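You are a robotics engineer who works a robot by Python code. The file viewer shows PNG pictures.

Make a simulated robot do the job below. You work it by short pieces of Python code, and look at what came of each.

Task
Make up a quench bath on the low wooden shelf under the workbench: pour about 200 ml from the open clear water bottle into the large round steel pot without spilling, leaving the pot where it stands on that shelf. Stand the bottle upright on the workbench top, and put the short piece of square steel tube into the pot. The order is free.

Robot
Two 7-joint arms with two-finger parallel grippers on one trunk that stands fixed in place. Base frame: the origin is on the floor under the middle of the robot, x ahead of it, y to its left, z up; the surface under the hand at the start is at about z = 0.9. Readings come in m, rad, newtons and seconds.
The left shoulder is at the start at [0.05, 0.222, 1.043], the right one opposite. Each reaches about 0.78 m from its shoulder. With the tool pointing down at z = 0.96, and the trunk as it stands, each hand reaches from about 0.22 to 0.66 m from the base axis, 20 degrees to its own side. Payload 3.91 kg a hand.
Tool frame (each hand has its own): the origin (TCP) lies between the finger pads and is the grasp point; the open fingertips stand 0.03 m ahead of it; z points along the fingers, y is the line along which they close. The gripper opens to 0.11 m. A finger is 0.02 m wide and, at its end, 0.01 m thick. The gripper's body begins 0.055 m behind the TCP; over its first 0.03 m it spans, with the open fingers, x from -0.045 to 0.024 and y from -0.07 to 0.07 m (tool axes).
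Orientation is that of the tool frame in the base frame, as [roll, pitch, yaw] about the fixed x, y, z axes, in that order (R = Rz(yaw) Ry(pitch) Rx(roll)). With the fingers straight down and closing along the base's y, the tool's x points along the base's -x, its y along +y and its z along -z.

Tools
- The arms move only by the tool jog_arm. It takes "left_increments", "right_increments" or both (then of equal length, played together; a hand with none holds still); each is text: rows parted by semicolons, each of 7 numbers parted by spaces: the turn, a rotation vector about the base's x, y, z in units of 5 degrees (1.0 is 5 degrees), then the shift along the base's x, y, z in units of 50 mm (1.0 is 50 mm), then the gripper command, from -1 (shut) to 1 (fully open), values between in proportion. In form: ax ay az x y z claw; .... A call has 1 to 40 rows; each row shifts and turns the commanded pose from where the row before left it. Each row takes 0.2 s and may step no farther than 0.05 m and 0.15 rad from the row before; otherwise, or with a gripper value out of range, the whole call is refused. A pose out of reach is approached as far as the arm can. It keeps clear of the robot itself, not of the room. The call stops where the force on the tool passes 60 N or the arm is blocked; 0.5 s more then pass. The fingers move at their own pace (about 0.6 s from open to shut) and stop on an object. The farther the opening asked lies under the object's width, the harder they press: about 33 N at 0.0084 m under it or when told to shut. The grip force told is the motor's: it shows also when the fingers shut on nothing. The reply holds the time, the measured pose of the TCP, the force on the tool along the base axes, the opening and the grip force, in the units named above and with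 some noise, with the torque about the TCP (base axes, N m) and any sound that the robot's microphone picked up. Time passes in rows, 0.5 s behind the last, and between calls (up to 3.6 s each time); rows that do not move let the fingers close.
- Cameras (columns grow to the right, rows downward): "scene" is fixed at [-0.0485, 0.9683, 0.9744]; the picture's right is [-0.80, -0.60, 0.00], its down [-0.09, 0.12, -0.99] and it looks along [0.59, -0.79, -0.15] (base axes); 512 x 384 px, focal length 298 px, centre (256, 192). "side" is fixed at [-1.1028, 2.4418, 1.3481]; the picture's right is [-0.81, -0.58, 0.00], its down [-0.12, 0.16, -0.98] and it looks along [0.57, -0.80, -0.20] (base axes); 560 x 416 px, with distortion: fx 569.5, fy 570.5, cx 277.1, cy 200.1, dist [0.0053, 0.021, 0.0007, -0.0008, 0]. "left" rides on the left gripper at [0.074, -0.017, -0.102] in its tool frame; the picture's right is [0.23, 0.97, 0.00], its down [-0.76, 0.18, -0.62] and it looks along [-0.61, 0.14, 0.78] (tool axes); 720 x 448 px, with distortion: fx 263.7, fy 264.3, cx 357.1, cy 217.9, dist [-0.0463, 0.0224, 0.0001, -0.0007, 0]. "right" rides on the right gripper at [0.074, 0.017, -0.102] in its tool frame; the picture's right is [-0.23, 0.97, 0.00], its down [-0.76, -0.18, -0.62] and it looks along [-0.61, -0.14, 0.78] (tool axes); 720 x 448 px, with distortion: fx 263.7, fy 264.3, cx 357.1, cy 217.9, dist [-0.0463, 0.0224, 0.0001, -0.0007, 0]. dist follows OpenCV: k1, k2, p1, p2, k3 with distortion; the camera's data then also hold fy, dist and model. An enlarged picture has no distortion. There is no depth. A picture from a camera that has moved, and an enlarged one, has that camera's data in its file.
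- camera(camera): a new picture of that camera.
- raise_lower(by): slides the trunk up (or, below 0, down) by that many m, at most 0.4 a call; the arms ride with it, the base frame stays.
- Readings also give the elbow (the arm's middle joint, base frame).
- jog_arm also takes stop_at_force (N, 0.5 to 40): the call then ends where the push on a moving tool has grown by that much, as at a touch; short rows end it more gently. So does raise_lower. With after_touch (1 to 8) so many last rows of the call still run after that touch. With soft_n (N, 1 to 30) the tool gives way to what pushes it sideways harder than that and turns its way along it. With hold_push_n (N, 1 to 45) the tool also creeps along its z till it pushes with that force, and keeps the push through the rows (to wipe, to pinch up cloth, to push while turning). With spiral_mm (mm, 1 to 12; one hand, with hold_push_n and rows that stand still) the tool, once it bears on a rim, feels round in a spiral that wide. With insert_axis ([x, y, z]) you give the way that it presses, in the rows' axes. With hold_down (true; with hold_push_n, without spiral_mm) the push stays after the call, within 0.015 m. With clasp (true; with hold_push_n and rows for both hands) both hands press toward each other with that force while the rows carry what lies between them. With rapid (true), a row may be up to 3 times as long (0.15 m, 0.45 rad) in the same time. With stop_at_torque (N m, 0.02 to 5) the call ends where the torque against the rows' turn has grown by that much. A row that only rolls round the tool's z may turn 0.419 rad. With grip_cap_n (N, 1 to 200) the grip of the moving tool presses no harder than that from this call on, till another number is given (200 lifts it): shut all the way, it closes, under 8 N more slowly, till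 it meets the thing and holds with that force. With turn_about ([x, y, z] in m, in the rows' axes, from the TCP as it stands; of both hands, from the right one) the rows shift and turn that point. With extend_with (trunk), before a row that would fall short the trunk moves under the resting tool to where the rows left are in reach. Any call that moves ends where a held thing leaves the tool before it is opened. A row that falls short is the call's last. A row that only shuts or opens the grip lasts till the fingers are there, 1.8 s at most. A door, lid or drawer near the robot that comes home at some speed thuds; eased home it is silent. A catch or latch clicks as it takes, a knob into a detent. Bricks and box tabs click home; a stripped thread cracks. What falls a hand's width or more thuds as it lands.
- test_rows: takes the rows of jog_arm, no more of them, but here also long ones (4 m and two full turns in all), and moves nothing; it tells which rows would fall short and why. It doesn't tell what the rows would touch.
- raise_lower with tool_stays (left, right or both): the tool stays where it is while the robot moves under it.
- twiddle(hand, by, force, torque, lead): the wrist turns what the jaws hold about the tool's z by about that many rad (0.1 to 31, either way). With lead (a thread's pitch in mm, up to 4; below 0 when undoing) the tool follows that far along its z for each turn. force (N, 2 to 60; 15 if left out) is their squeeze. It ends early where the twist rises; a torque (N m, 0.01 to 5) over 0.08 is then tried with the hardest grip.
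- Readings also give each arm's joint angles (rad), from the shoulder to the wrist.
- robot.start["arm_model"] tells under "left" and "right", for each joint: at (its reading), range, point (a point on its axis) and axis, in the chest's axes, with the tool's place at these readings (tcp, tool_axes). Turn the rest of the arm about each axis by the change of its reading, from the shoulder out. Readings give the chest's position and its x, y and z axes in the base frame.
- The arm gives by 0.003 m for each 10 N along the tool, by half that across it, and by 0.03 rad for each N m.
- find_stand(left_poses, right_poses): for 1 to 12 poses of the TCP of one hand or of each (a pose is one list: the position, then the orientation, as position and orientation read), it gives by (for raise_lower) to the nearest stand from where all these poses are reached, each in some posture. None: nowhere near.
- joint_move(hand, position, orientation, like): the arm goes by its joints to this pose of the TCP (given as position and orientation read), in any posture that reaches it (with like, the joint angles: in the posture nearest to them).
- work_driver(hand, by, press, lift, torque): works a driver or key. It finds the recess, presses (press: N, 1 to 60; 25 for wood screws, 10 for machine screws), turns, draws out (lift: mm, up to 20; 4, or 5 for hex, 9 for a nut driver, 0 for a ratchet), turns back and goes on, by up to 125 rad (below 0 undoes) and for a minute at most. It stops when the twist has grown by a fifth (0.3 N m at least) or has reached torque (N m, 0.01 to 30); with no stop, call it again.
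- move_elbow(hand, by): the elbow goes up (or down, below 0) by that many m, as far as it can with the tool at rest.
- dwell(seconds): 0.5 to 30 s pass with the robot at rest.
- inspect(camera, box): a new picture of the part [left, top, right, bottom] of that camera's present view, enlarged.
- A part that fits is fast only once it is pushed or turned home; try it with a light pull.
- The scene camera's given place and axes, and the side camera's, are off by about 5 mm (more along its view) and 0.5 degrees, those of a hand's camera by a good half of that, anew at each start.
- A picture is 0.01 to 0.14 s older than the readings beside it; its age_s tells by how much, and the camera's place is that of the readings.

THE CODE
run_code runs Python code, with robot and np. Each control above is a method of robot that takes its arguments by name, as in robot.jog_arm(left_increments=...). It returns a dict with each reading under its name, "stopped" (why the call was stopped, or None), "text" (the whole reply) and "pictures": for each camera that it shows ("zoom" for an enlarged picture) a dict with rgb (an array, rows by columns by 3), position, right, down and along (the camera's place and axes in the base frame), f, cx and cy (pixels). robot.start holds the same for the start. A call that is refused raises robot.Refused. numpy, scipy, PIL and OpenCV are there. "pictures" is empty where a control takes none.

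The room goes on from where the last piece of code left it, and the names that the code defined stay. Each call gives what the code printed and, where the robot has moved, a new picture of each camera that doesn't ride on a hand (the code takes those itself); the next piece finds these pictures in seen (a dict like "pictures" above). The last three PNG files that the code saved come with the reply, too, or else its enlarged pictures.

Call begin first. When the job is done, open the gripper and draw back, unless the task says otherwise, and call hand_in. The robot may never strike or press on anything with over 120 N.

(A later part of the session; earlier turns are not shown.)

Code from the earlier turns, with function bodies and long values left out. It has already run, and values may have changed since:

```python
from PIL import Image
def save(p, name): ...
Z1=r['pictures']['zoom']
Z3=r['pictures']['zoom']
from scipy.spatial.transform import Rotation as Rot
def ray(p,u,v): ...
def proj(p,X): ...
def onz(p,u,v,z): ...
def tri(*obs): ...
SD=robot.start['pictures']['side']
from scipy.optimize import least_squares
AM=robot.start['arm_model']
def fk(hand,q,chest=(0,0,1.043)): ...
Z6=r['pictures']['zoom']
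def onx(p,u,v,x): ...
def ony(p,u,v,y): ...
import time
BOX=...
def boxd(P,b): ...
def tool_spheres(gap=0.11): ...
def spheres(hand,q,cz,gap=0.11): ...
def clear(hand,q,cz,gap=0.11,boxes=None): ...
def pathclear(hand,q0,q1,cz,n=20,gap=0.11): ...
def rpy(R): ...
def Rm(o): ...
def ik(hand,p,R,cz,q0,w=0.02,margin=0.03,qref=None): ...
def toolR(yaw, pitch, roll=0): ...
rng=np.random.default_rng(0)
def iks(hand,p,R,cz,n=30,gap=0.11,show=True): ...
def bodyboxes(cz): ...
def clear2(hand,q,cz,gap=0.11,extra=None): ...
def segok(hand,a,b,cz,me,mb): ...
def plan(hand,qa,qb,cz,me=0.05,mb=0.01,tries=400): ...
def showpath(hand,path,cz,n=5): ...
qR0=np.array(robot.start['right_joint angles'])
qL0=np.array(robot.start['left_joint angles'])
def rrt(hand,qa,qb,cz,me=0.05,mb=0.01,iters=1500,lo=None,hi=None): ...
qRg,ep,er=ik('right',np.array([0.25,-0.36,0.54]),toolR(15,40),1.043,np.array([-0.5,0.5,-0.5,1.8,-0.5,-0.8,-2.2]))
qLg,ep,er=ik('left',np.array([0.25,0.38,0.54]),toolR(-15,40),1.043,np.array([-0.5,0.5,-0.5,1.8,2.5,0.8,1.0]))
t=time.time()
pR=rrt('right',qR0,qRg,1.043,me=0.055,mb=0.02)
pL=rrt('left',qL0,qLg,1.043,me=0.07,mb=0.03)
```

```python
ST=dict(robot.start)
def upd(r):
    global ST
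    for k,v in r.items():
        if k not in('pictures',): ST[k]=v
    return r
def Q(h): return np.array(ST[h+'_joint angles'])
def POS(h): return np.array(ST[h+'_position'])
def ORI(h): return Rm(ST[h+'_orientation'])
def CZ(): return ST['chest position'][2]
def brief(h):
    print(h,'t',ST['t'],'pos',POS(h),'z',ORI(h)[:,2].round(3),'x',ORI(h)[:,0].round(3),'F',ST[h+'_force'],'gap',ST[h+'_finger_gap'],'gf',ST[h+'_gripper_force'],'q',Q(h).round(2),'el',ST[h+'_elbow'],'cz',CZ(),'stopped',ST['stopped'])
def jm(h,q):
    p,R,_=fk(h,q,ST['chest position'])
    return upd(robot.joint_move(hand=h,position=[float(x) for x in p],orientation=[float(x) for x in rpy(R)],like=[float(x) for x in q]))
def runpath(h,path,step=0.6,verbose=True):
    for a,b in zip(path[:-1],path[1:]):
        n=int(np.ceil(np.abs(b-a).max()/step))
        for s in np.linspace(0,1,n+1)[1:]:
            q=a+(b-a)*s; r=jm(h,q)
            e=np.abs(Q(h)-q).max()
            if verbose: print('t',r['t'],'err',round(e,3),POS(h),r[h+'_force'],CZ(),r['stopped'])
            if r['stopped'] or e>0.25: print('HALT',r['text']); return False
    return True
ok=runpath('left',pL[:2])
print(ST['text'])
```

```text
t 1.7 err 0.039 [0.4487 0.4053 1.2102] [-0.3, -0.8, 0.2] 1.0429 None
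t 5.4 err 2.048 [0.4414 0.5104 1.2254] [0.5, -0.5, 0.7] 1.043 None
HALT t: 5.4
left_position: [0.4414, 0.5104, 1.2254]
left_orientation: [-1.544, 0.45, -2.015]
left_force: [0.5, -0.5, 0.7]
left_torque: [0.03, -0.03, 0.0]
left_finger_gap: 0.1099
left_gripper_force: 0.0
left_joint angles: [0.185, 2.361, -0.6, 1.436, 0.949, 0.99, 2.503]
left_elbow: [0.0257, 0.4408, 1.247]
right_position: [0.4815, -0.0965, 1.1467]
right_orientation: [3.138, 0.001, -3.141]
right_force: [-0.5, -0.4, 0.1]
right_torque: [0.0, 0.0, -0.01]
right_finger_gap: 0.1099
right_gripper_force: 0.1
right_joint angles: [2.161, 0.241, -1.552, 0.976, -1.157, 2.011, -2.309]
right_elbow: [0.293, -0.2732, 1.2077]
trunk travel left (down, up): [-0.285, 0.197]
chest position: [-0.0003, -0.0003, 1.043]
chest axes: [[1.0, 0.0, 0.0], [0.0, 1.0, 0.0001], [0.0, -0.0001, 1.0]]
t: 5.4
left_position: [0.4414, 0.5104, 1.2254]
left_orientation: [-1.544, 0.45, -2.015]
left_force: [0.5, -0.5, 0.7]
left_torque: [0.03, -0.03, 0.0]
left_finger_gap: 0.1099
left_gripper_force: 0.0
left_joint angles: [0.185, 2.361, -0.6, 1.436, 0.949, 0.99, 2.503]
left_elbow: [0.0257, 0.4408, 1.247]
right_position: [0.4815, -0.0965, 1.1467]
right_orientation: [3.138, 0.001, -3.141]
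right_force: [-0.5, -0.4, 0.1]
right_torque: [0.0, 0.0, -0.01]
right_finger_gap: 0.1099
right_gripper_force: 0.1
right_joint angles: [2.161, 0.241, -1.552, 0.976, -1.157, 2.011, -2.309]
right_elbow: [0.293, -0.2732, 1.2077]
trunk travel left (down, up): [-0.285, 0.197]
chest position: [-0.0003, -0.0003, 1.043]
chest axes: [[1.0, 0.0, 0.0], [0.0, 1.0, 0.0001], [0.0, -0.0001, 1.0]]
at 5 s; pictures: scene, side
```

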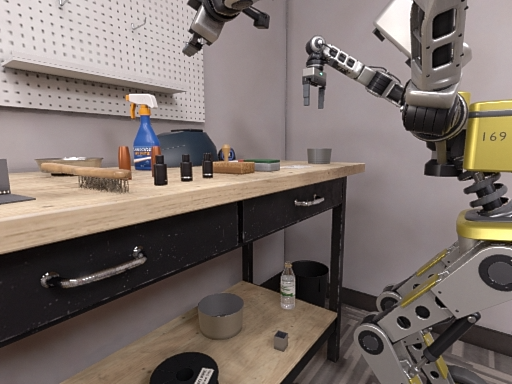

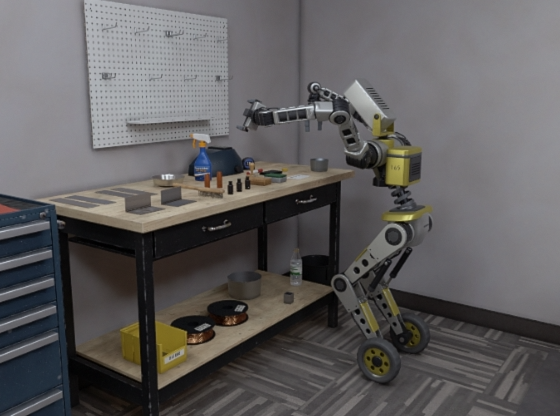

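```python
GR={'left':1.0,'right':1.0}
def rows_from_poses(p0,R0_,poses,g,dmax=0.03,amax=0.10):
    rows=[]
    for p1,R1 in poses:
        dp=np.array(p1)-p0; rv=Rot.from_matrix(R1@R0_.T).as_rotvec()
        n=max(1,int(np.ceil(max(np.linalg.norm(dp)/dmax,np.linalg.norm(rv)/amax))))
        for i in range(n): rows.append(np.r_[np.degrees(rv)/5/n,dp/0.05/n,g])
        p0=np.array(p1);R0_=R1
    return rows
def txt(rows): return '; '.join(' '.join('%.5f'%x for x in r) for r in rows)
def test(h,poses,dmax=0.04,amax=0.14):
    rows=rows_from_poses(POS(h),ORI(h),poses,GR[h],dmax,amax)
    r=robot.test_rows(**{h+'_increments':txt(rows)}); return r
qL=Q('left')
pL=rrt('left',qL,qLg,1.043,me=0.08,mb=0.03)
showpath('left',pL,1.043,3)
r=test('left',[(np.array([0.25,0.68,1.2]),ORI('left'))]); print(r)
```

```text
[ 0.18  2.36 -0.6   1.44  0.95  0.99  2.5 ] tcp [0.44 0.51 1.22] el [0.03 0.44 1.25] z [ 0.9  -0.44  0.03] [0.163 0.105]
[ 0.18  2.02 -0.76  0.96  1.17  0.59  2.17] tcp [0.39 0.8  1.15] el [0.04 0.5  1.16] z [0.93 0.35 0.13] [0.101 0.124]
[ 0.17  1.68 -0.93  0.48  1.4   0.19  1.83] tcp [0.22 0.96 0.99] el [0.06 0.52 1.06] z [ 0.46  0.88 -0.1 ] [0.082 0.131]
[ 0.17  1.68 -0.93  0.48  1.4   0.19  1.83] tcp [0.22 0.96 0.99] el [0.06 0.52 1.06] z [ 0.46  0.88 -0.1 ] [0.082 0.131]
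[ 0.17  1.67 -0.93  0.47  1.4   0.18  1.83] tcp [0.22 0.96 0.99] el [0.06 0.52 1.06] z [ 0.45  0.88 -0.11] [0.082 0.131]
[ 0.17  1.66 -0.93  0.47  1.4   0.18  1.82] tcp [0.22 0.96 0.98] el [0.06 0.52 1.06] z [ 0.45  0.89 -0.12] [0.082 0.131]
[ 0.17  1.66 -0.93  0.47  1.4   0.18  1.82] tcp [0.22 0.96 0.98] el [0.06 0.52 1.06] z [ 0.45  0.89 -0.12] [0.082 0.131]
[ 0.15  1.61 -0.95  0.43  1.42  0.14  1.8 ] tcp [0.21 0.96 0.94] el [0.06 0.52 1.04] z [ 0.4   0.9  -0.18] [0.08  0.132]
[ 0.14  1.55 -0.97  0.4   1.44  0.11  1.78] tcp [0.2  0.96 0.9 ] el [0.06 0.52 1.02] z [ 0.35  0.9  -0.25] [0.08  0.131]
[ 0.14  1.55 -0.97  0.4   1.44  0.11  1.78] tcp [0.2  0.96 0.9 ] el [0.06 0.52 1.02] z [ 0.35  0.9  -0.25] [0.08  0.131]
[ 0.13  1.51 -0.98  0.4   1.44  0.09  1.77] tcp [0.19 0.96 0.87] el [0.07 0.52 1.01] z [ 0.33  0.89 -0.3 ] [0.076 0.131]
[ 0.11  1.47 -1.    0.39  1.45  0.08  1.76] tcp [0.19 0.95 0.83] el [0.07 0.52 1.  ] z [ 0.31  0.88 -0.34] [0.08 0.13]
[ 0.11  1.47 -1.    0.39  1.45  0.08  1.76] tcp [0.19 0.95 0.83] el [0.07 0.52 1.  ] z [ 0.31  0.88 -0.34] [0.08 0.13]
[ 0.07  1.42 -0.97  0.44  1.49  0.07  1.74] tcp [0.2  0.93 0.78] el [0.07 0.51 0.98] z [ 0.33  0.85 -0.42] [0.078 0.13 ]
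[ 0.03  1.38 -0.95  0.48  1.53  0.06  1.72] tcp [0.2  0.9  0.73] el [0.06 0.51 0.97] z [ 0.33  0.8  -0.5 ] [0.086 0.129]
[ 0.03  1.38 -0.95  0.48  1.53  0.06  1.72] tcp [0.2  0.9  0.73] el [0.06 0.51 0.97] z [ 0.33  0.8  -0.5 ] [0.086 0.129]
[-0.37  1.06 -0.49  1.05  2.09 -0.04  1.39] tcp [0.24 0.6  0.49] el [0.01 0.48 0.89] z [ 0.48  0.2  -0.86] [0.161 0.117]
[-0.77  0.74 -0.04  1.62  2.65 -0.14  1.06] tcp [0.25 0.38 0.54] el [-0.09  0.42  0.87] z [ 0.74 -0.2  -0.64] [0.145 0.099]
{'stopped': None, 'text': 'every row is in reach', 'every row is in reach': '', 'pictures': {}}
at 5 s; pictures: scene, side
```

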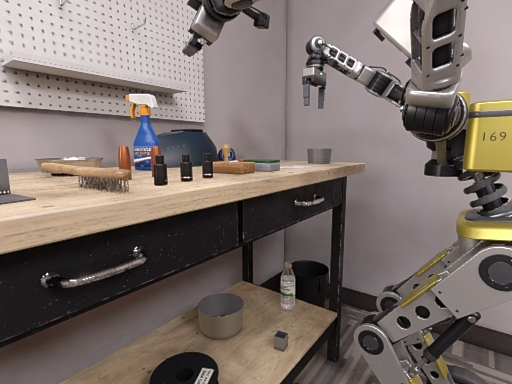

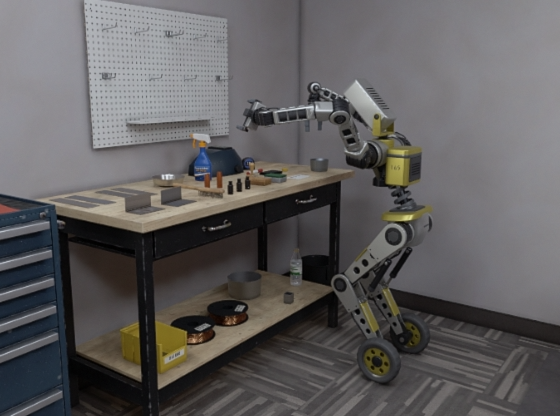

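```python
def jog(h,poses,dmax=0.03,amax=0.10,g=None,tail=0,**kw):
    if g is not None: GR[h]=g
    rows=rows_from_poses(POS(h),ORI(h),poses,GR[h],dmax,amax)+[np.r_[np.zeros(6),GR[h]]]*tail
    for i in range(0,len(rows),40):
        r=upd(robot.jog_arm(**{h+'_increments':txt(rows[i:i+40])},**kw))
        if r['stopped']: print('STOPPED',r['stopped']); break
    return r
def jposes(h,a,b,n):
    return [fk(h,a+(b-a)*s,ST['chest position'])[:2] for s in np.linspace(0,1,n+1)[1:]]
B=np.array([-0.1,1.65,-0.75,0.8,1.4,0.3,1.83]); C=np.array([-0.3,1.2,-0.7,0.8,1.8,0.05,1.55])
showpath('left',[Q('left'),B,C,qLg],1.043,4)
P=jposes('left',Q('left'),B,8)
print(test('left',P)['text'])
for k in (0,4):
    r=jog('left',P[k:k+4]); brief('left'); print(clear2('left',Q('left'),CZ()))
```

```text
[ 0.18  2.36 -0.6   1.44  0.95  0.99  2.5 ] tcp [0.44 0.51 1.22] el [0.03 0.44 1.25] z [ 0.9  -0.44  0.03] [0.163 0.105]
[ 0.09  2.12 -0.65  1.22  1.1   0.76  2.28] tcp [0.46 0.66 1.15] el [0.05 0.48 1.19] z [ 1.   -0.05  0.07] [0.085 0.119]
[-0.01  1.89 -0.7   1.01  1.25  0.53  2.05] tcp [0.42 0.78 1.02] el [0.07 0.51 1.12] z [ 0.93  0.36 -0.06] [-0.022  0.128]
[-0.1   1.65 -0.75  0.8   1.4   0.3   1.83] tcp [0.33 0.87 0.87] el [0.07 0.52 1.05] z [ 0.7   0.65 -0.3 ] [-0.005  0.131]
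[-0.1   1.65 -0.75  0.8   1.4   0.3   1.83] tcp [0.33 0.87 0.87] el [0.07 0.52 1.05] z [ 0.7   0.65 -0.3 ] [-0.005  0.131]
[-0.17  1.5  -0.73  0.8   1.53  0.22  1.74] tcp [0.29 0.85 0.75] el [0.06 0.52 1.01] z [ 0.6   0.65 -0.47] [-0.008  0.131]
[-0.23  1.35 -0.72  0.8   1.67  0.13  1.64] tcp [0.24 0.81 0.64] el [0.05 0.51 0.96] z [ 0.48  0.6  -0.63] [0.088 0.128]
[-0.3   1.2  -0.7   0.8   1.8   0.05  1.55] tcp [0.18 0.75 0.55] el [0.03 0.49 0.92] z [ 0.36  0.5  -0.79] [0.18  0.123]
[-0.3   1.2  -0.7   0.8   1.8   0.05  1.55] tcp [0.18 0.75 0.55] el [0.03 0.49 0.92] z [ 0.36  0.5  -0.79] [0.18  0.123]
[-0.46  1.05 -0.48  1.07  2.08 -0.01  1.39] tcp [0.2  0.59 0.48] el [-0.    0.48  0.89] z [ 0.43  0.2  -0.88] [0.196 0.117]
[-0.62  0.9  -0.26  1.35  2.37 -0.08  1.22] tcp [0.22 0.46 0.48] el [-0.04  0.45  0.88] z [ 0.57 -0.06 -0.82] [0.175 0.109]
[-0.77  0.74 -0.04  1.62  2.65 -0.14  1.06] tcp [0.25 0.38 0.54] el [-0.09  0.42  0.87] z [ 0.74 -0.2  -0.64] [0.145 0.099]
every row is in reach
left t 8.0 pos [0.4456 0.7244 1.0885] z [0.987 0.157 0.033] x [ 0.157 -0.903 -0.4  ] F [-0.6, -0.2, -0.8] gap 0.1099 gf 0.1 q [ 0.13  1.96 -0.67  1.11  1.04  0.6   2.22] el [0.0522, 0.5011, 1.1453] cz 1.0431 stopped None
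(np.float64(0.029311008108392943), np.float64(0.12572191027105967))
STOPPED stopped in row 11 (left hand): the force on the tool passed its limit at 65 N (the readings are from after the stop); the commanded pose is now the measured one
left t 11.3 pos [0.371  0.8448 0.9621] z [ 0.811  0.565 -0.15 ] x [ 0.458 -0.774 -0.437] F [-2.2, -0.2, 6.3] gap 0.0995 gf 0.0 q [ 0.22  1.74 -0.86  0.9   1.22  0.33  1.96] el [0.0564, 0.5179, 1.081] cz 1.0432 stopped stopped in row 11 (left hand): the force on the tool passed its limit at 65 N (the readings are from after the stop); the commanded pose is now the measured one
(np.float64(-0.013965636361193735), np.float64(0.1307816770281977))
at 11 s; hardest force stop 65 N; pictures: scene, side
```

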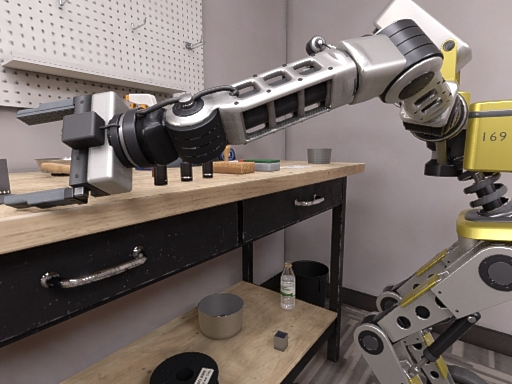

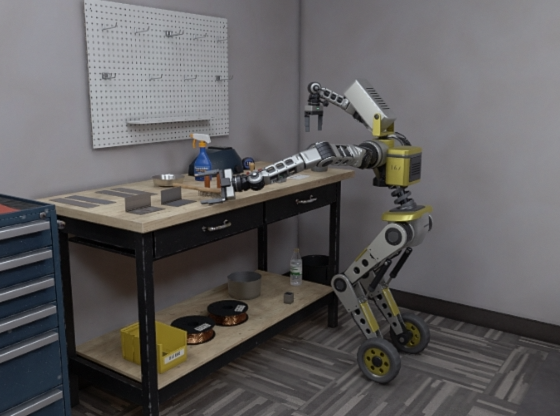

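```python
r=jog('left',[(POS('left')+[-0.005,-0.01,0.06],ORI('left'))],dmax=0.015); brief('left'); print(clear2('left',Q('left'),CZ()))
r=jog('left',[(POS('left')+[-0.05,0.0,0.05],ORI('left'))],dmax=0.02); brief('left'); print(clear2('left',Q('left'),CZ()))
r=robot.inspect(camera='side',box=[50,130,330,240]); save(r['pictures']['zoom'],'a.png')
a=Image.fromarray(SD['rgb']).crop((50,130,330,240)).resize((1120,440),Image.BICUBIC)
b=Image.fromarray(robot.camera(camera='side')['pictures']['side']['rgb']).crop((50,130,330,240)).resize((1120,440),Image.BICUBIC)
c=Image.new('RGB',(1120,880)); c.paste(a,(0,0)); c.paste(b,(0,440)); c.save('b.png')
```

```text
left t 12.8 pos [0.367  0.8349 1.0211] z [ 0.813  0.562 -0.15 ] x [ 0.459 -0.778 -0.429] F [0.6, -0.4, -0.7] gap 0.1095 gf 0.1 q [ 0.23  1.91 -0.89  1.02  1.23  0.3   2.05] el [0.0408, 0.5058, 1.1254] cz 1.0433 stopped None
(np.float64(0.044563923564073196), np.float64(0.127507330262911))
left t 14.0 pos [0.3184 0.8325 1.0724] z [ 0.814  0.561 -0.15 ] x [ 0.458 -0.779 -0.429] F [0.3, -1.0, 0.1] gap 0.1095 gf 0.0 q [ 0.27  2.11 -1.09  1.1   1.24  0.41  2.22] el [0.021, 0.4864, 1.1797] cz 1.0433 stopped None
(np.float64(0.09636642821696262), np.float64(0.12050652386168437))
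at 14 s; pictures: scene, side, a.png, b.png
```

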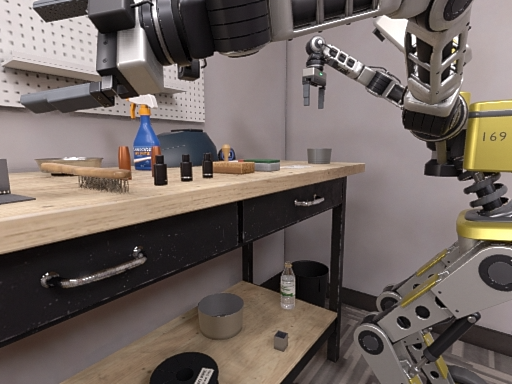

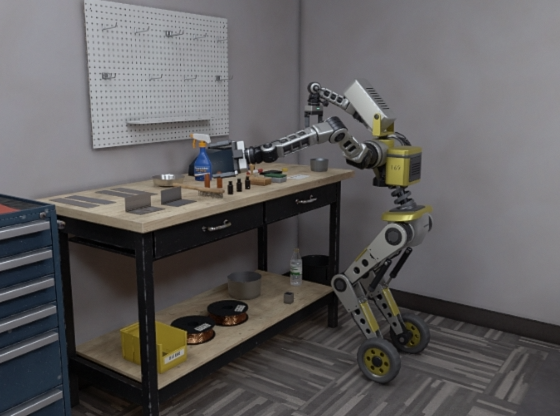

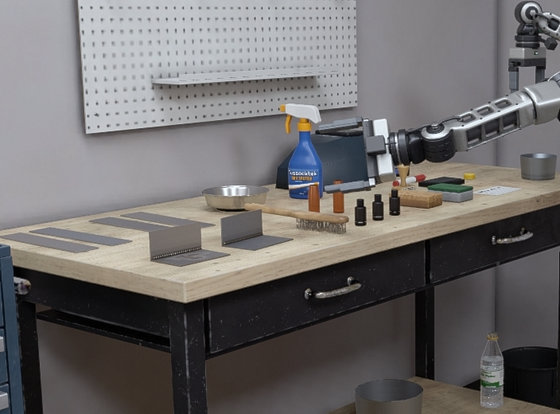

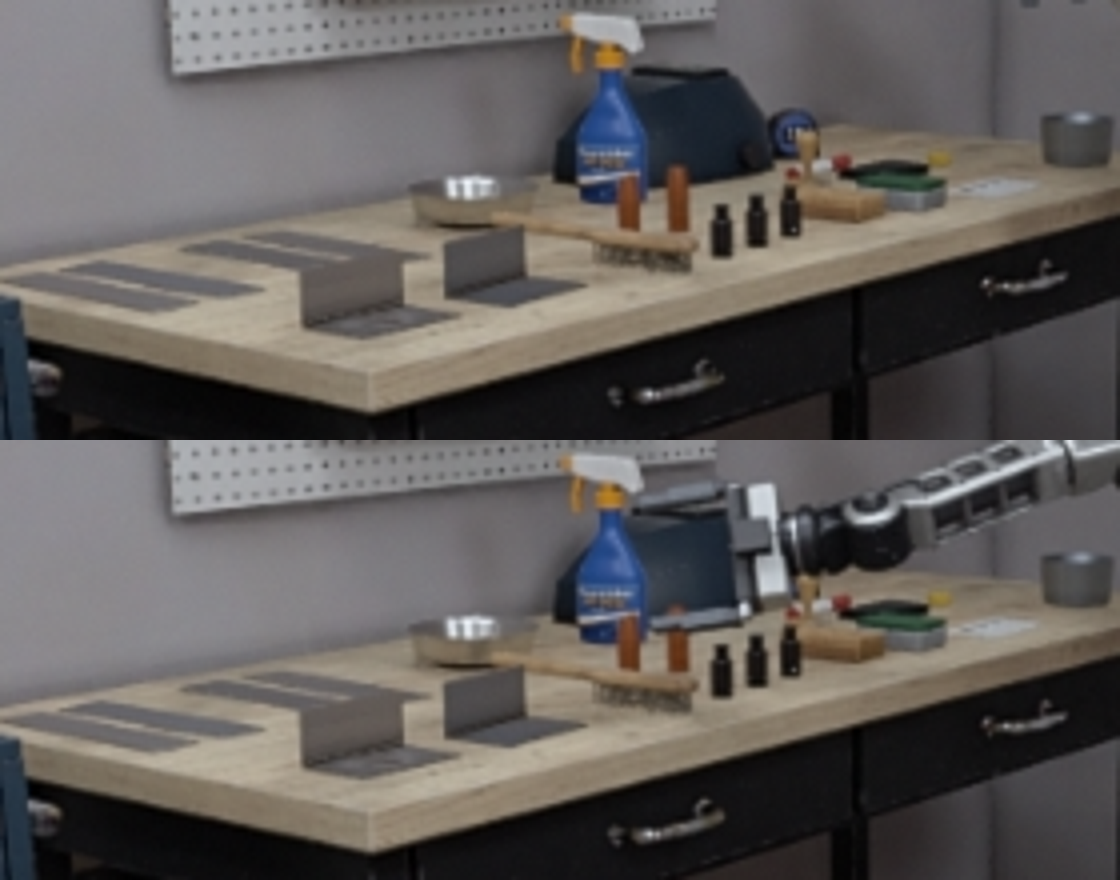

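```python
def interp(p0,R0_,poses,dmax=0.03,amax=0.10):
    out=[]
    for p1,R1 in poses:
        dp=np.array(p1)-p0; rv=Rot.from_matrix(R1@R0_.T).as_rotvec()
        n=max(1,int(np.ceil(max(np.linalg.norm(dp)/dmax,np.linalg.norm(rv)/amax))))
        for i in range(1,n+1): out.append((p0+dp*i/n,Rot.from_rotvec(rv*i/n).as_matrix()@R0_))
        p0=np.array(p1);R0_=R1
    return out
def gapof(h): return ST[h+'_finger_gap']
def sim(h,poses,q=None,cz=None,verbose=False,gap=None):
    cz=CZ() if cz is None else cz
    if q is None: q=Q(h); p0,R0_=POS(h),ORI(h)
    else: p0,R0_,_=fk(h,q,(0,0,cz))
    worst=(9,);wb=9;we=0
    for p,R in interp(p0,R0_,poses):
        q,ep,er=ik(h,p,R,cz,q,w=0.03,margin=0.01)
        c=clear(h,q,cz,gap or gapof(h)); b=clear2(h,q,cz)[1]
        worst=min(worst,c); wb=min(wb,b); we=max(we,ep,er/5)
        if verbose: print(p.round(3),q.round(2),c,round(b,3),round(ep,4),round(er,3))
    return worst,round(float(wb),3),round(float(we),4),q
def go(h,poses,me=0.04,dmax=0.03,amax=0.10,chunk=8,force=False,**kw):
    w,wb,we,q=sim(h,poses)
    t=test(h,poses)['text']
    print('sim',w,'body',wb,'ikerr',we,'qend',q.round(2),'|',t[:300])
    if w[0]<me or ((we>0.006 or 'every row is in reach' not in t) and not force):
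        print('NOT RUN'); return False
    pp=interp(POS(h),ORI(h),poses,dmax,amax)
    for i in range(0,len(pp),chunk):
        if i>0:
            w=sim(h,pp[i:i+chunk])[0]
            if w[0]<me*0.7: print('HALT clearance',w); brief(h); return False
        r=jog(h,pp[i:i+chunk],dmax=min(0.049,dmax*1.5),amax=min(0.149,amax*1.45),**kw)
        if r['stopped']: brief(h); return False
    brief(h); print('clear',clear(h,Q(h),CZ(),gapof(h)))
    return True
R1=Rot.from_euler('z',20,degrees=True).as_matrix()@ORI('left')
go('left',[(np.array([0.17,0.87,1.07]),R1)])
```

```text
sim (0.105, 'top', 'tool') body 0.114 ikerr 0.0001 qend [ 0.71  2.25 -1.42  1.25  1.65  0.2   1.71] | every row is in reach
left t 15.7 pos [0.1696 0.8694 1.0679] z [ 0.569  0.809 -0.151] x [ 0.698 -0.571 -0.431] F [0.1, -0.3, 0.0] gap 0.1095 gf 0.1 q [ 0.74  2.24 -1.42  1.26  1.67  0.18  1.65] el [-0.0635, 0.4666, 1.1694] cz 1.0441 stopped None
clear (0.191, 'top', 'tool')
at 16 s; pictures: scene, side
```

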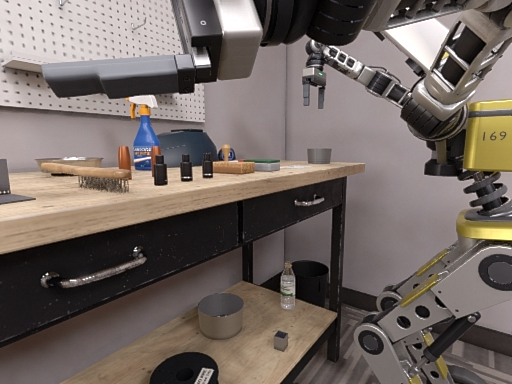

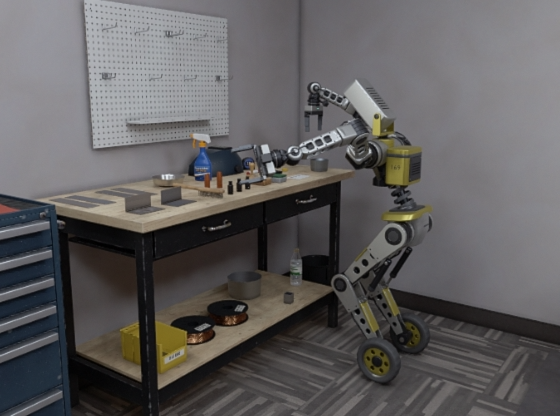

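```python
B=np.array([0.25,1.6,-1.2,0.95,1.8,0.1,1.55]); C=np.array([-0.3,1.15,-0.7,0.95,2.0,0.05,1.4])
showpath('left',[Q('left'),B,C,qLg],CZ(),4)
P=jposes('left',Q('left'),B,5)+jposes('left',B,C,5)
go('left',P,me=0.07)
```

```text
[ 0.74  2.24 -1.42  1.26  1.67  0.18  1.65] tcp [0.17 0.87 1.07] el [-0.06  0.47  1.17] z [ 0.57  0.81 -0.15] [0.191 0.114]
[ 0.58  2.03 -1.35  1.15  1.71  0.15  1.62] tcp [0.24 0.87 0.98] el [-0.01  0.5   1.14] z [ 0.6   0.75 -0.28] [0.096 0.124]
[ 0.42  1.81 -1.27  1.05  1.76  0.13  1.58] tcp [0.28 0.86 0.87] el [0.03 0.52 1.1 ] z [ 0.59  0.68 -0.43] [-0.003  0.13 ]
[ 0.25  1.6  -1.2   0.95  1.8   0.1   1.55] tcp [0.29 0.83 0.75] el [0.06 0.52 1.04] z [ 0.54  0.62 -0.57] [-0.011  0.132]
[ 0.25  1.6  -1.2   0.95  1.8   0.1   1.55] tcp [0.29 0.83 0.75] el [0.06 0.52 1.04] z [ 0.54  0.62 -0.57] [-0.011  0.132]
[ 0.07  1.45 -1.03  0.95  1.87  0.08  1.5 ] tcp [0.29 0.77 0.66] el [0.06 0.52 0.99] z [ 0.52  0.52 -0.68] [0.036 0.13 ]
[-0.12  1.3  -0.87  0.95  1.93  0.07  1.45] tcp [0.26 0.72 0.58] el [0.05 0.5  0.95] z [ 0.48  0.43 -0.77] [0.109 0.126]
[-0.3   1.15 -0.7   0.95  2.    0.05  1.4 ] tcp [0.21 0.66 0.51] el [0.03 0.49 0.91] z [ 0.41  0.35 -0.84] [0.186 0.121]
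[-0.3   1.15 -0.7   0.95  2.    0.05  1.4 ] tcp [0.21 0.66 0.51] el [0.03 0.49 0.91] z [ 0.41  0.35 -0.84] [0.186 0.121]
[-0.46  1.01 -0.48  1.17  2.22 -0.01  1.29] tcp [0.21 0.53 0.47] el [-0.01  0.47  0.89] z [ 0.48  0.09 -0.87] [0.185 0.115]
[-0.62  0.88 -0.26  1.4   2.43 -0.08  1.17] tcp [0.23 0.43 0.49] el [-0.05  0.45  0.87] z [ 0.6  -0.11 -0.8 ] [0.165 0.108]
[-0.77  0.74 -0.04  1.62  2.65 -0.14  1.06] tcp [0.25 0.38 0.54] el [-0.09  0.42  0.87] z [ 0.74 -0.2  -0.64] [0.145 0.099]
sim (-0.025, 'top', 'tool') body 0.116 ikerr 0.0001 qend [ 0.22  1.24 -1.6   0.94  1.87  0.25  1.95] | every row is in reach
NOT RUN
at 16 s; pictures: scene, side
```

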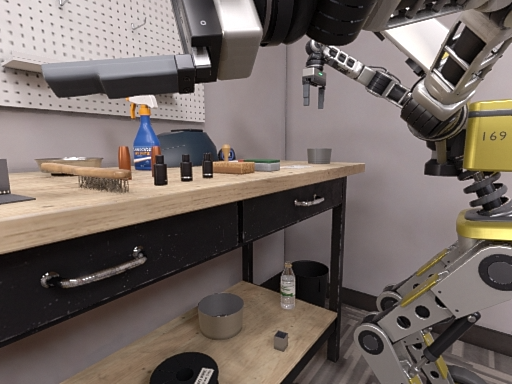

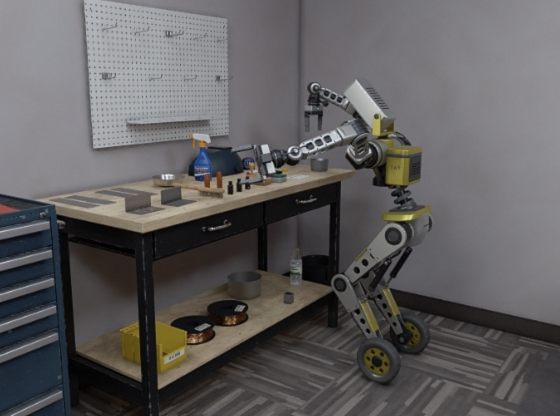

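```python
RB=fk('left',B)[1]; RC=fk('left',C)[1]
P=[(np.array([0.16,0.83,0.76]),RB),(np.array([0.18,0.66,0.52]),RC)]
go('left',P,me=0.07)
```

```text
sim (0.105, 'top', 'tool') body 0.115 ikerr 0.0 qend [ 0.55  1.29 -2.15  1.08  2.05  0.42  1.96] | every row is in reach
left t 21.1 pos [0.1779 0.6595 0.5182] z [ 0.415  0.35  -0.84 ] x [ 0.62  -0.784 -0.02 ] F [0.0, 0.3, -1.1] gap 0.1095 gf 0.1 q [ 0.53  1.29 -2.15  1.08  2.04  0.44  1.97] el [0.0924, 0.5026, 0.9555] cz 1.0436 stopped None
clear (0.183, 'top', 'upper')
at 21 s; pictures: scene, side
```

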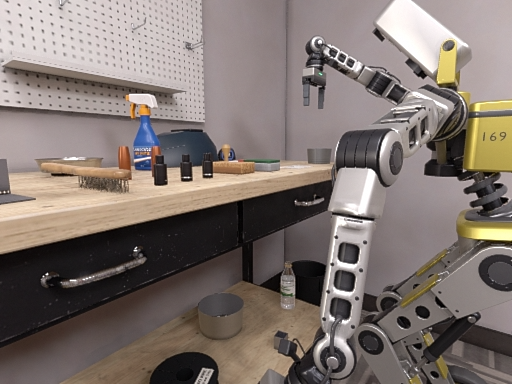

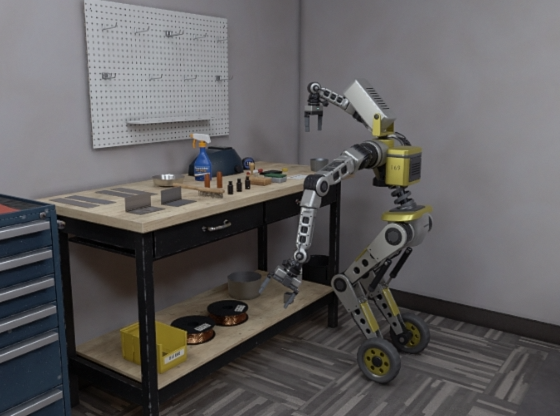

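```python
P=[(np.array([0.27,0.45,0.54]),toolR(-15,35)),(np.array([0.33,0.42,0.54]),toolR(-25,12))]
if go('left',P,me=0.06):
    L1=robot.camera(camera='left')['pictures']['left']; save(L1,'a.png')
```

```text
sim (0.13, 'apron', 'tool') body 0.111 ikerr 0.029 qend [ 0.57  0.98 -2.19  1.11  1.57  1.28  2.99] | every row is in reach
NOT RUN
at 21 s; pictures: scene, side
```

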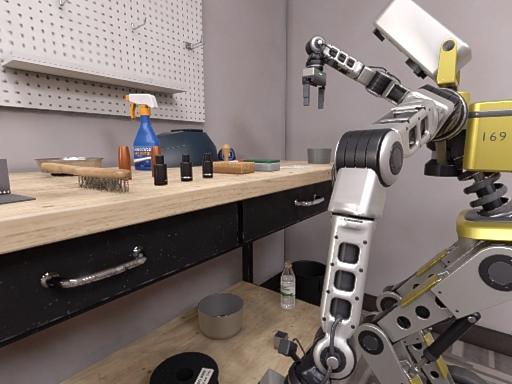

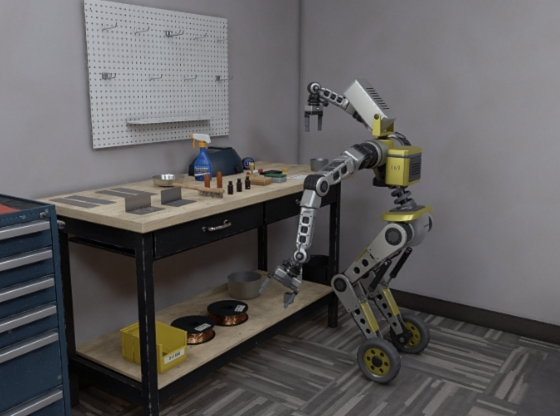

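```python
q=Q('left'); qf=q.copy(); qf[4]-=np.pi; qf[5]*=-1; qf[6]-=np.pi
qf,ep,er=ik('left',np.array([0.15,0.64,0.52]),ORI('left'),CZ(),qf)
print(qf,ep,er,pathclear('left',q,qf,CZ()))
showpath('left',[q,qf],CZ(),5)
if pathclear('left',q,qf,CZ())[0]>0.08:
    r=jm('left',qf); brief('left')
```

```text
[ 0.506   1.3225 -2.168   1.1974 -1.0007 -0.5302 -1.286 ] 9.213789414585493e-06 7.239536767429516e-05 (0.183, 'top', 'upper')
[ 0.53  1.29 -2.15  1.08  2.04  0.44  1.97] tcp [0.18 0.66 0.52] el [0.09 0.5  0.95] z [ 0.41  0.35 -0.84] [0.183 0.126]
[ 0.53  1.3  -2.15  1.11  1.28  0.19  1.16] tcp [0.12 0.61 0.49] el [0.09 0.5  0.95] z [ 0.17  0.14 -0.98] [0.186 0.126]
[ 0.52  1.3  -2.16  1.14  0.52 -0.05  0.34] tcp [0.08 0.63 0.49] el [0.09 0.5  0.96] z [-0.04  0.25 -0.97] [0.188 0.126]
[ 0.51  1.31 -2.16  1.17 -0.24 -0.29 -0.47] tcp [0.09 0.66 0.51] el [0.09 0.51 0.96] z [ 0.07  0.44 -0.9 ] [0.19  0.127]
[ 0.51  1.32 -2.17  1.2  -1.   -0.53 -1.29] tcp [0.15 0.64 0.52] el [0.08 0.51 0.96] z [ 0.42  0.35 -0.84] [0.193 0.127]
left t 25.5 pos [0.1505 0.6389 0.5211] z [ 0.417  0.352 -0.838] x [ 0.618 -0.786 -0.022] F [0.2, 0.7, -0.2] gap 0.1095 gf 0.0 q [ 0.5   1.32 -2.16  1.2  -1.   -0.53 -1.3 ] el [0.0847, 0.5076, 0.9629] cz 1.0439 stopped None
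at 26 s; pictures: scene, side
```

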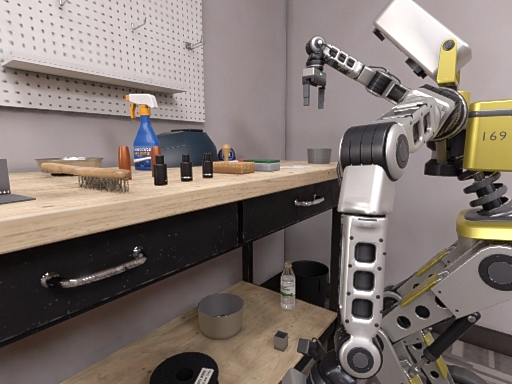

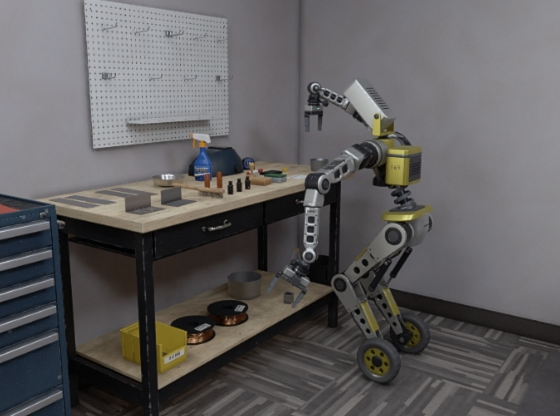

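```python
P=[(np.array([0.27,0.45,0.54]),toolR(-15,35)),(np.array([0.33,0.42,0.54]),toolR(-25,12))]
if go('left',P,me=0.06):
    L1=robot.camera(camera='left')['pictures']['left']; save(L1,'a.png')
```

```text
sim (0.13, 'apron', 'tool') body 0.106 ikerr 0.0 qend [ 0.44  0.9  -2.04  0.83 -1.77 -1.32  0.16] | every row is in reach
left t 30.1 pos [0.3297 0.4181 0.5393] z [ 0.886 -0.414 -0.207] x [ 0.188 -0.087  0.978] F [0.4, 0.2, -0.1] gap 0.1095 gf 0.0 q [ 0.41  0.91 -1.95  0.83 -1.82 -1.3   0.16] el [0.1215, 0.449, 0.8605] cz 1.0439 stopped None
clear (0.13, 'apron', 'tool')
at 30 s; pictures: scene, side, a.png
```

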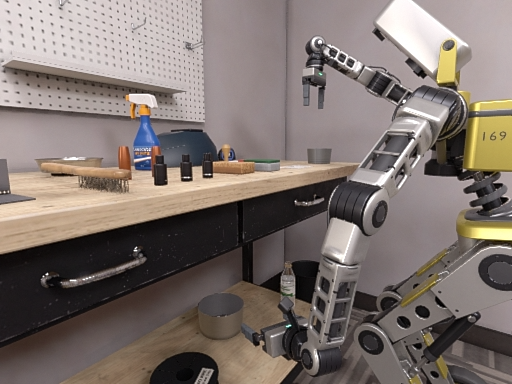

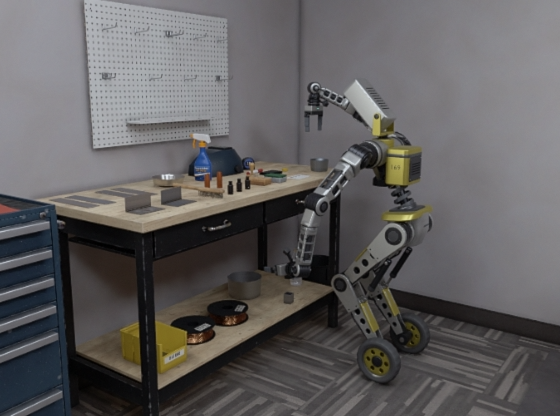

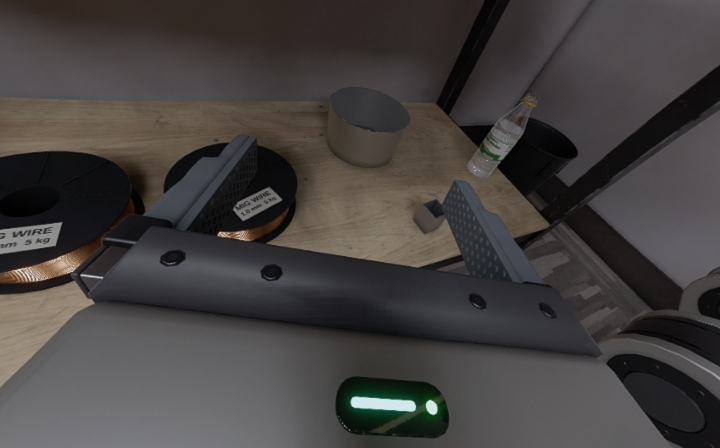

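```python
def zoom(cam,box,name=None):
    p=robot.inspect(camera=cam,box=[int(b) for b in box])['pictures']['zoom']
    if name: save(p,name)
    return p
A1=zoom('left',[310,70,570,240],'a.png')
P=[(np.array([0.38,0.08,0.56]),toolR(-15,12))]
if go('left',P,me=0.06):
    L2=robot.camera(camera='left')['pictures']['left']; save(L2,'b.png')
```

```text
sim (0.082, 'apron', 'tool') body 0.021 ikerr 0.0 qend [ 0.41  0.47 -1.7   1.37 -1.22 -1.11 -0.93] | every row is in reach
left t 32.8 pos [0.3692 0.1585 0.5529] z [ 0.934 -0.294 -0.204] x [ 0.195 -0.063  0.979] F [-0.1, -0.3, -0.1] gap 0.1095 gf 0.0 q [ 0.42  0.66 -1.76  1.4  -1.35 -1.09 -0.73] el [0.1495, 0.3873, 0.8172] cz 1.0435 stopped None
clear (0.095, 'apron', 'tool')
at 33 s; pictures: scene, side, a.png, b.png
```

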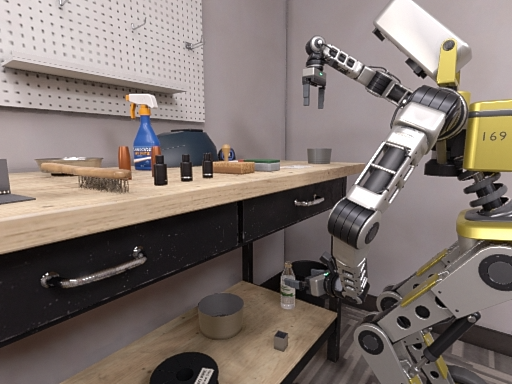

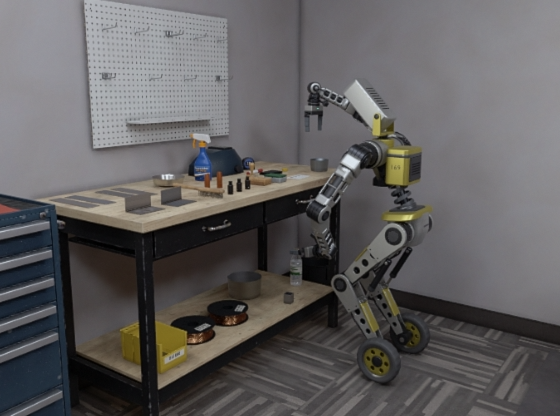

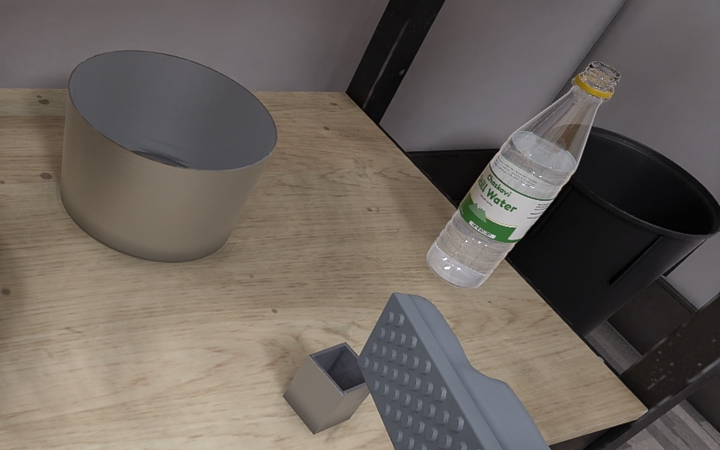

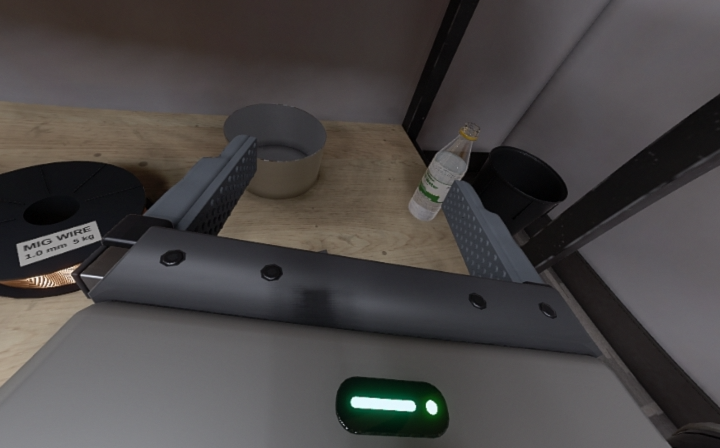

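```python
print(ST['text'])
A2=zoom('left',[210,90,350,210],'a.png')
A3=zoom('left',[370,110,520,230],'b.png')
print(A2['rgb'].shape,A3['rgb'].shape)
```

```text
t: 32.8
left_position: [0.3692, 0.1585, 0.5529]
left_orientation: [-3.136, -1.365, -0.311]
left_force: [-0.1, -0.3, -0.1]
left_torque: [-0.03, 0.03, 0.04]
left_finger_gap: 0.1095
left_gripper_force: 0.0
left_joint angles: [0.422, 0.658, -1.759, 1.396, -1.351, -1.087, -0.731]
left_elbow: [0.1495, 0.3873, 0.8172]
left hand out of reach, approached as far as the arm can: row 2 (row 2: the arm would meet the robot's body; short by 0.022 m and 0.017 rad)
right_position: [0.4806, -0.0952, 1.1458]
right_orientation: [3.14, 0.001, -3.141]
right_force: [0.0, -0.4, -0.1]
right_torque: [-0.01, 0.01, 0.02]
right_finger_gap: 0.1099
right_gripper_force: 0.2
right_joint angles: [2.157, 0.243, -1.55, 0.979, -1.159, 2.007, -2.306]
right_elbow: [0.2955, -0.2745, 1.2087]
left joints allow a turn about the tool's z of: [2.269, -3.665]
trunk travel left (down, up): [-0.287, 0.196]
chest position: [0.0004, -0.0009, 1.0435]
chest axes: [[1.0, 0.0, 0.0], [0.0, 1.0, 0.0], [0.0, 0.0, 1.0]]
stops so far: 1, the hardest at 65 N
(450, 720, 3) (450, 720, 3)
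at 33 s; pictures: a.png, b.png
```

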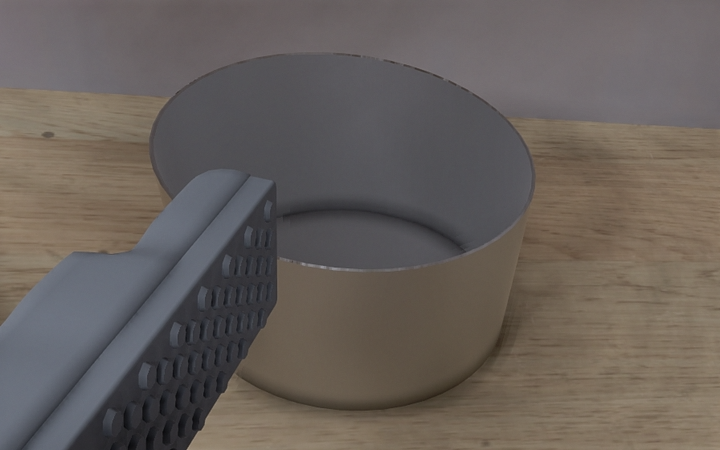

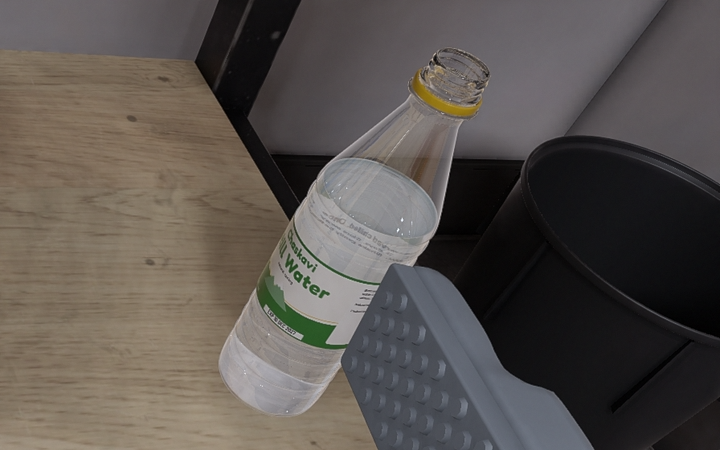

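```python
print(robot.test_rows(left_increments='0 0 0 0 0 0 1')['text'])
print('bottle mouth',tri((A1,604,70),(A3,461,67)),tri((A1,604,70),(A3,461,67),(Z3,257.5,46)))
print('bottle ring',tri((A1,594,87),(A3,446,96)),tri((A1,594,87),(A3,446,96),(Z3,258,66)))
print('water c',tri((A1,543,153),(A3,381,199),(Z3,256,147)))
print('shelf corner',tri((A1,346,92),(A3,195,60)),tri((A1,346,92),(A3,195,60),(Z1,190,121)))
print('knot',tri((A1,43,101),(A2,48,134)))
print('knot2',tri((A1,274,311),(Z1,335,255)))
print('tube corner',tri((A1,309,355),(Z1,294,267)), tri((A1,346,342),(Z1,324,276)))
def fitcircle(obs,x0):
    def f(x):
        out=[]
        for p,pts in obs:
            for u,v in pts:
                X=onz(p,u,v,x[2]); out.append(np.hypot(X[0]-x[0],X[1]-x[1])-x[3])
        return np.array(out)
    s=least_squares(f,x0); return s.x,np.abs(s.fun).max()
rimA1=[(68,85),(90,58),(130,50),(200,66),(250,94),(277,135),(260,161),(210,170),(150,159),(100,132)]
rimA2=[(150,145),(180,92),(250,60),(320,53),(400,63),(480,97),(535,175),(510,228),(450,259),(370,270),(300,262)]
rimZ1=[(57,196),(80,168),(130,155),(175,165),(193,187),(175,212),(120,226),(75,217)]
print(fitcircle([(A1,rimA1),(A2,rimA2)],[0.75,0.15,0.33,0.09]))
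print(fitcircle([(A1,rimA1),(A2,rimA2),(Z1,rimZ1)],[0.75,0.15,0.33,0.09]))
```

```text
every row is in reach
bottle mouth (array([ 0.6051, -0.124 ,  0.4598]), [0.001, 0.001]) (array([ 0.596 , -0.1176,  0.4657]), [0.0058, 0.0027, 0.0082])
bottle ring (array([ 0.6021, -0.1226,  0.4472]), [0.0011, 0.0011]) (array([ 0.5937, -0.1164,  0.4529]), [0.0053, 0.0023, 0.0072])
water c (array([ 0.5949, -0.1177,  0.3933]), [0.0057, 0.0013, 0.007])
shelf corner (array([ 0.9345, -0.2022,  0.2527]), [0.0015, 0.0015]) (array([ 0.9112, -0.1864,  0.2661]), [0.006, 0.0017, 0.0045])
knot (array([0.7108, 0.2985, 0.3678]), [0.0016, 0.0016])
knot2 (array([0.236 , 0.4855, 0.6341]), [0.0189, 0.0189])
tube corner (array([0.38  , 0.3009, 0.454 ]), [0.0062, 0.0062]) (array([0.3609, 0.2959, 0.4613]), [0.0197, 0.0197])
(array([0.7354, 0.1716, 0.3501, 0.0902]), np.float64(0.004850546084126203))
(array([0.7253, 0.1727, 0.3568, 0.0889]), np.float64(0.009959672932273886))
at 33 s; pictures: scene, side
```

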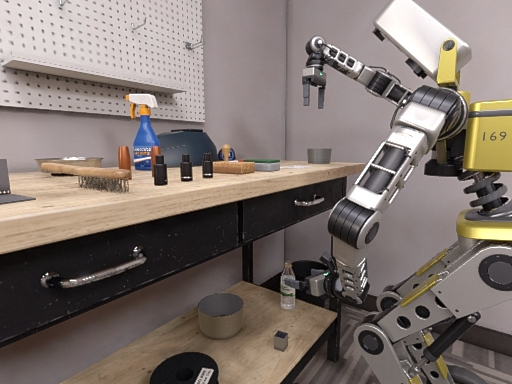

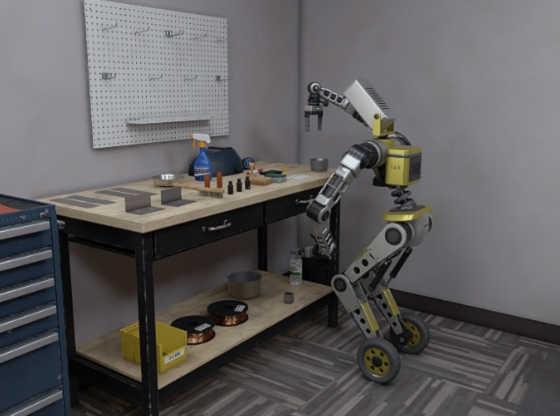

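```python
BOX['shelf']=([0.375,-0.22,0.16],[0.96,1.3,0.255])
BOX['leg']=([0.375,-0.27,0],[0.445,-0.16,0.86])
BOX['apron']=([0.375,-0.27,0.725],[1.06,1.3,0.86])
_jog=jog
def jog(h,poses,**kw):
    r=_jog(h,poses,**kw)
    for l in r['text'].split('\n'):
        if 'out of reach' in l or 'sound' in l or 'heard' in l: print('!!',l)
    if 'out of reach' in r['text'] and not r['stopped']: r['stopped']='short'; ST['stopped']='short'
    return r
go('left',[(np.array([0.33,0.42,0.56]),toolR(-25,12)),(np.array([0.30,0.44,0.66]),toolR(-15,15))],me=0.05)
Rd=ORI('right')
def Rz(a): return Rot.from_euler('z',a,degrees=True).as_matrix()
def Ry(a): return Rot.from_euler('y',a,degrees=True).as_matrix()
def Rx(a): return Rot.from_euler('x',a,degrees=True).as_matrix()
for nm,P in {
 'a':[(np.array([0.40,-0.42,1.10]),Ry(-20)@Rd),(np.array([0.24,-0.46,0.85]),Rd),(np.array([0.2,-0.45,0.5]),Rd)],
 'b':[(np.array([0.50,-0.44,1.10]),Ry(-45)@Rd),(np.array([0.48,-0.46,0.75]),Ry(-45)@Rd),(np.array([0.2,-0.45,0.5]),Ry(-20)@Rd)],
 }.items():
    print(nm,sim('right',P)); print(test('right',P)['text'])
```

```text
sim (0.069, 'apron', 'tool') body 0.031 ikerr 0.0 qend [ 0.55  1.45 -1.94  1.62 -1.73 -1.1  -0.13] | every row is in reach
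left t 36.3 pos [0.3004 0.44   0.6571] z [ 0.933 -0.25  -0.261] x [ 0.252 -0.067  0.965] F [-0.4, -0.5, -0.3] gap 0.1095 gf 0.1 q [ 0.49  1.44 -1.88  1.61 -1.73 -1.1  -0.13] el [0.0698, 0.5145, 0.9912] cz 1.0438 stopped None
clear (0.072, 'apron', 'tool')
a ((0.06, 'wall', 'upper'), 0.064, 0.0, array([ 1.0601,  1.1919, -2.443 ,  1.5476, -2.2077,  0.2672, -2.1936]))
every row is in reach
b ((0.06, 'wall', 'upper'), 0.064, 0.0017, array([-0.5325,  1.1915, -0.5761,  1.5884, -2.8523,  0.2647, -2.1677]))
every row is in reach
at 36 s; pictures: scene, side
```

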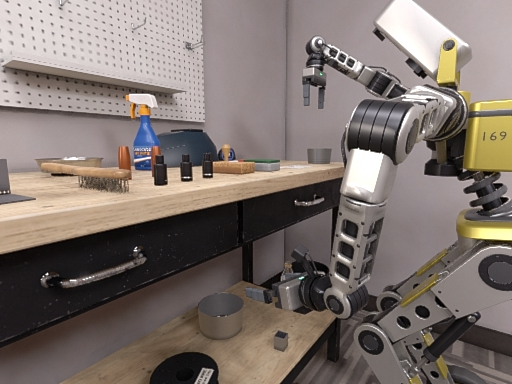

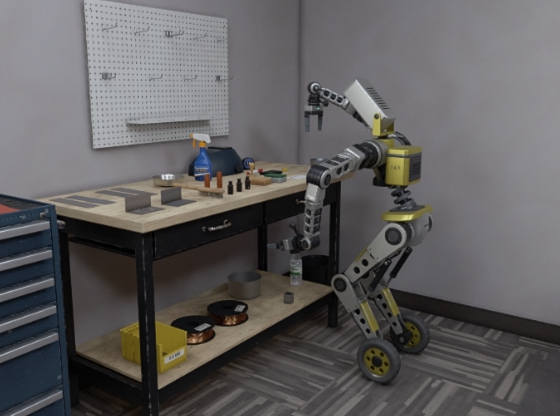

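```python
P=[(np.array([0.40,-0.42,1.10]),Ry(-20)@Rd),(np.array([0.24,-0.45,0.85]),Rd)]
go('right',P,me=0.05,chunk=6)
```

```text
sim (0.06, 'wall', 'upper') body 0.064 ikerr 0.0 qend [ 1.94  1.98 -1.85  2.22 -1.65  1.7  -2.89] | every row is in reach
right t 42.5 pos [ 0.2404 -0.4478  0.8513] z [ 0.002 -0.003 -1.   ] x [-1.    -0.001 -0.002] F [-0.7, -0.5, -1.1] gap 0.1099 gf 0.0 q [ 2.04  2.   -1.93  2.23 -1.68  1.74 -2.88] el [-0.0401, -0.503, 0.996] cz 1.0487 stopped None
clear (0.079, 'wall', 'upper')
at 42 s; pictures: scene, side
```

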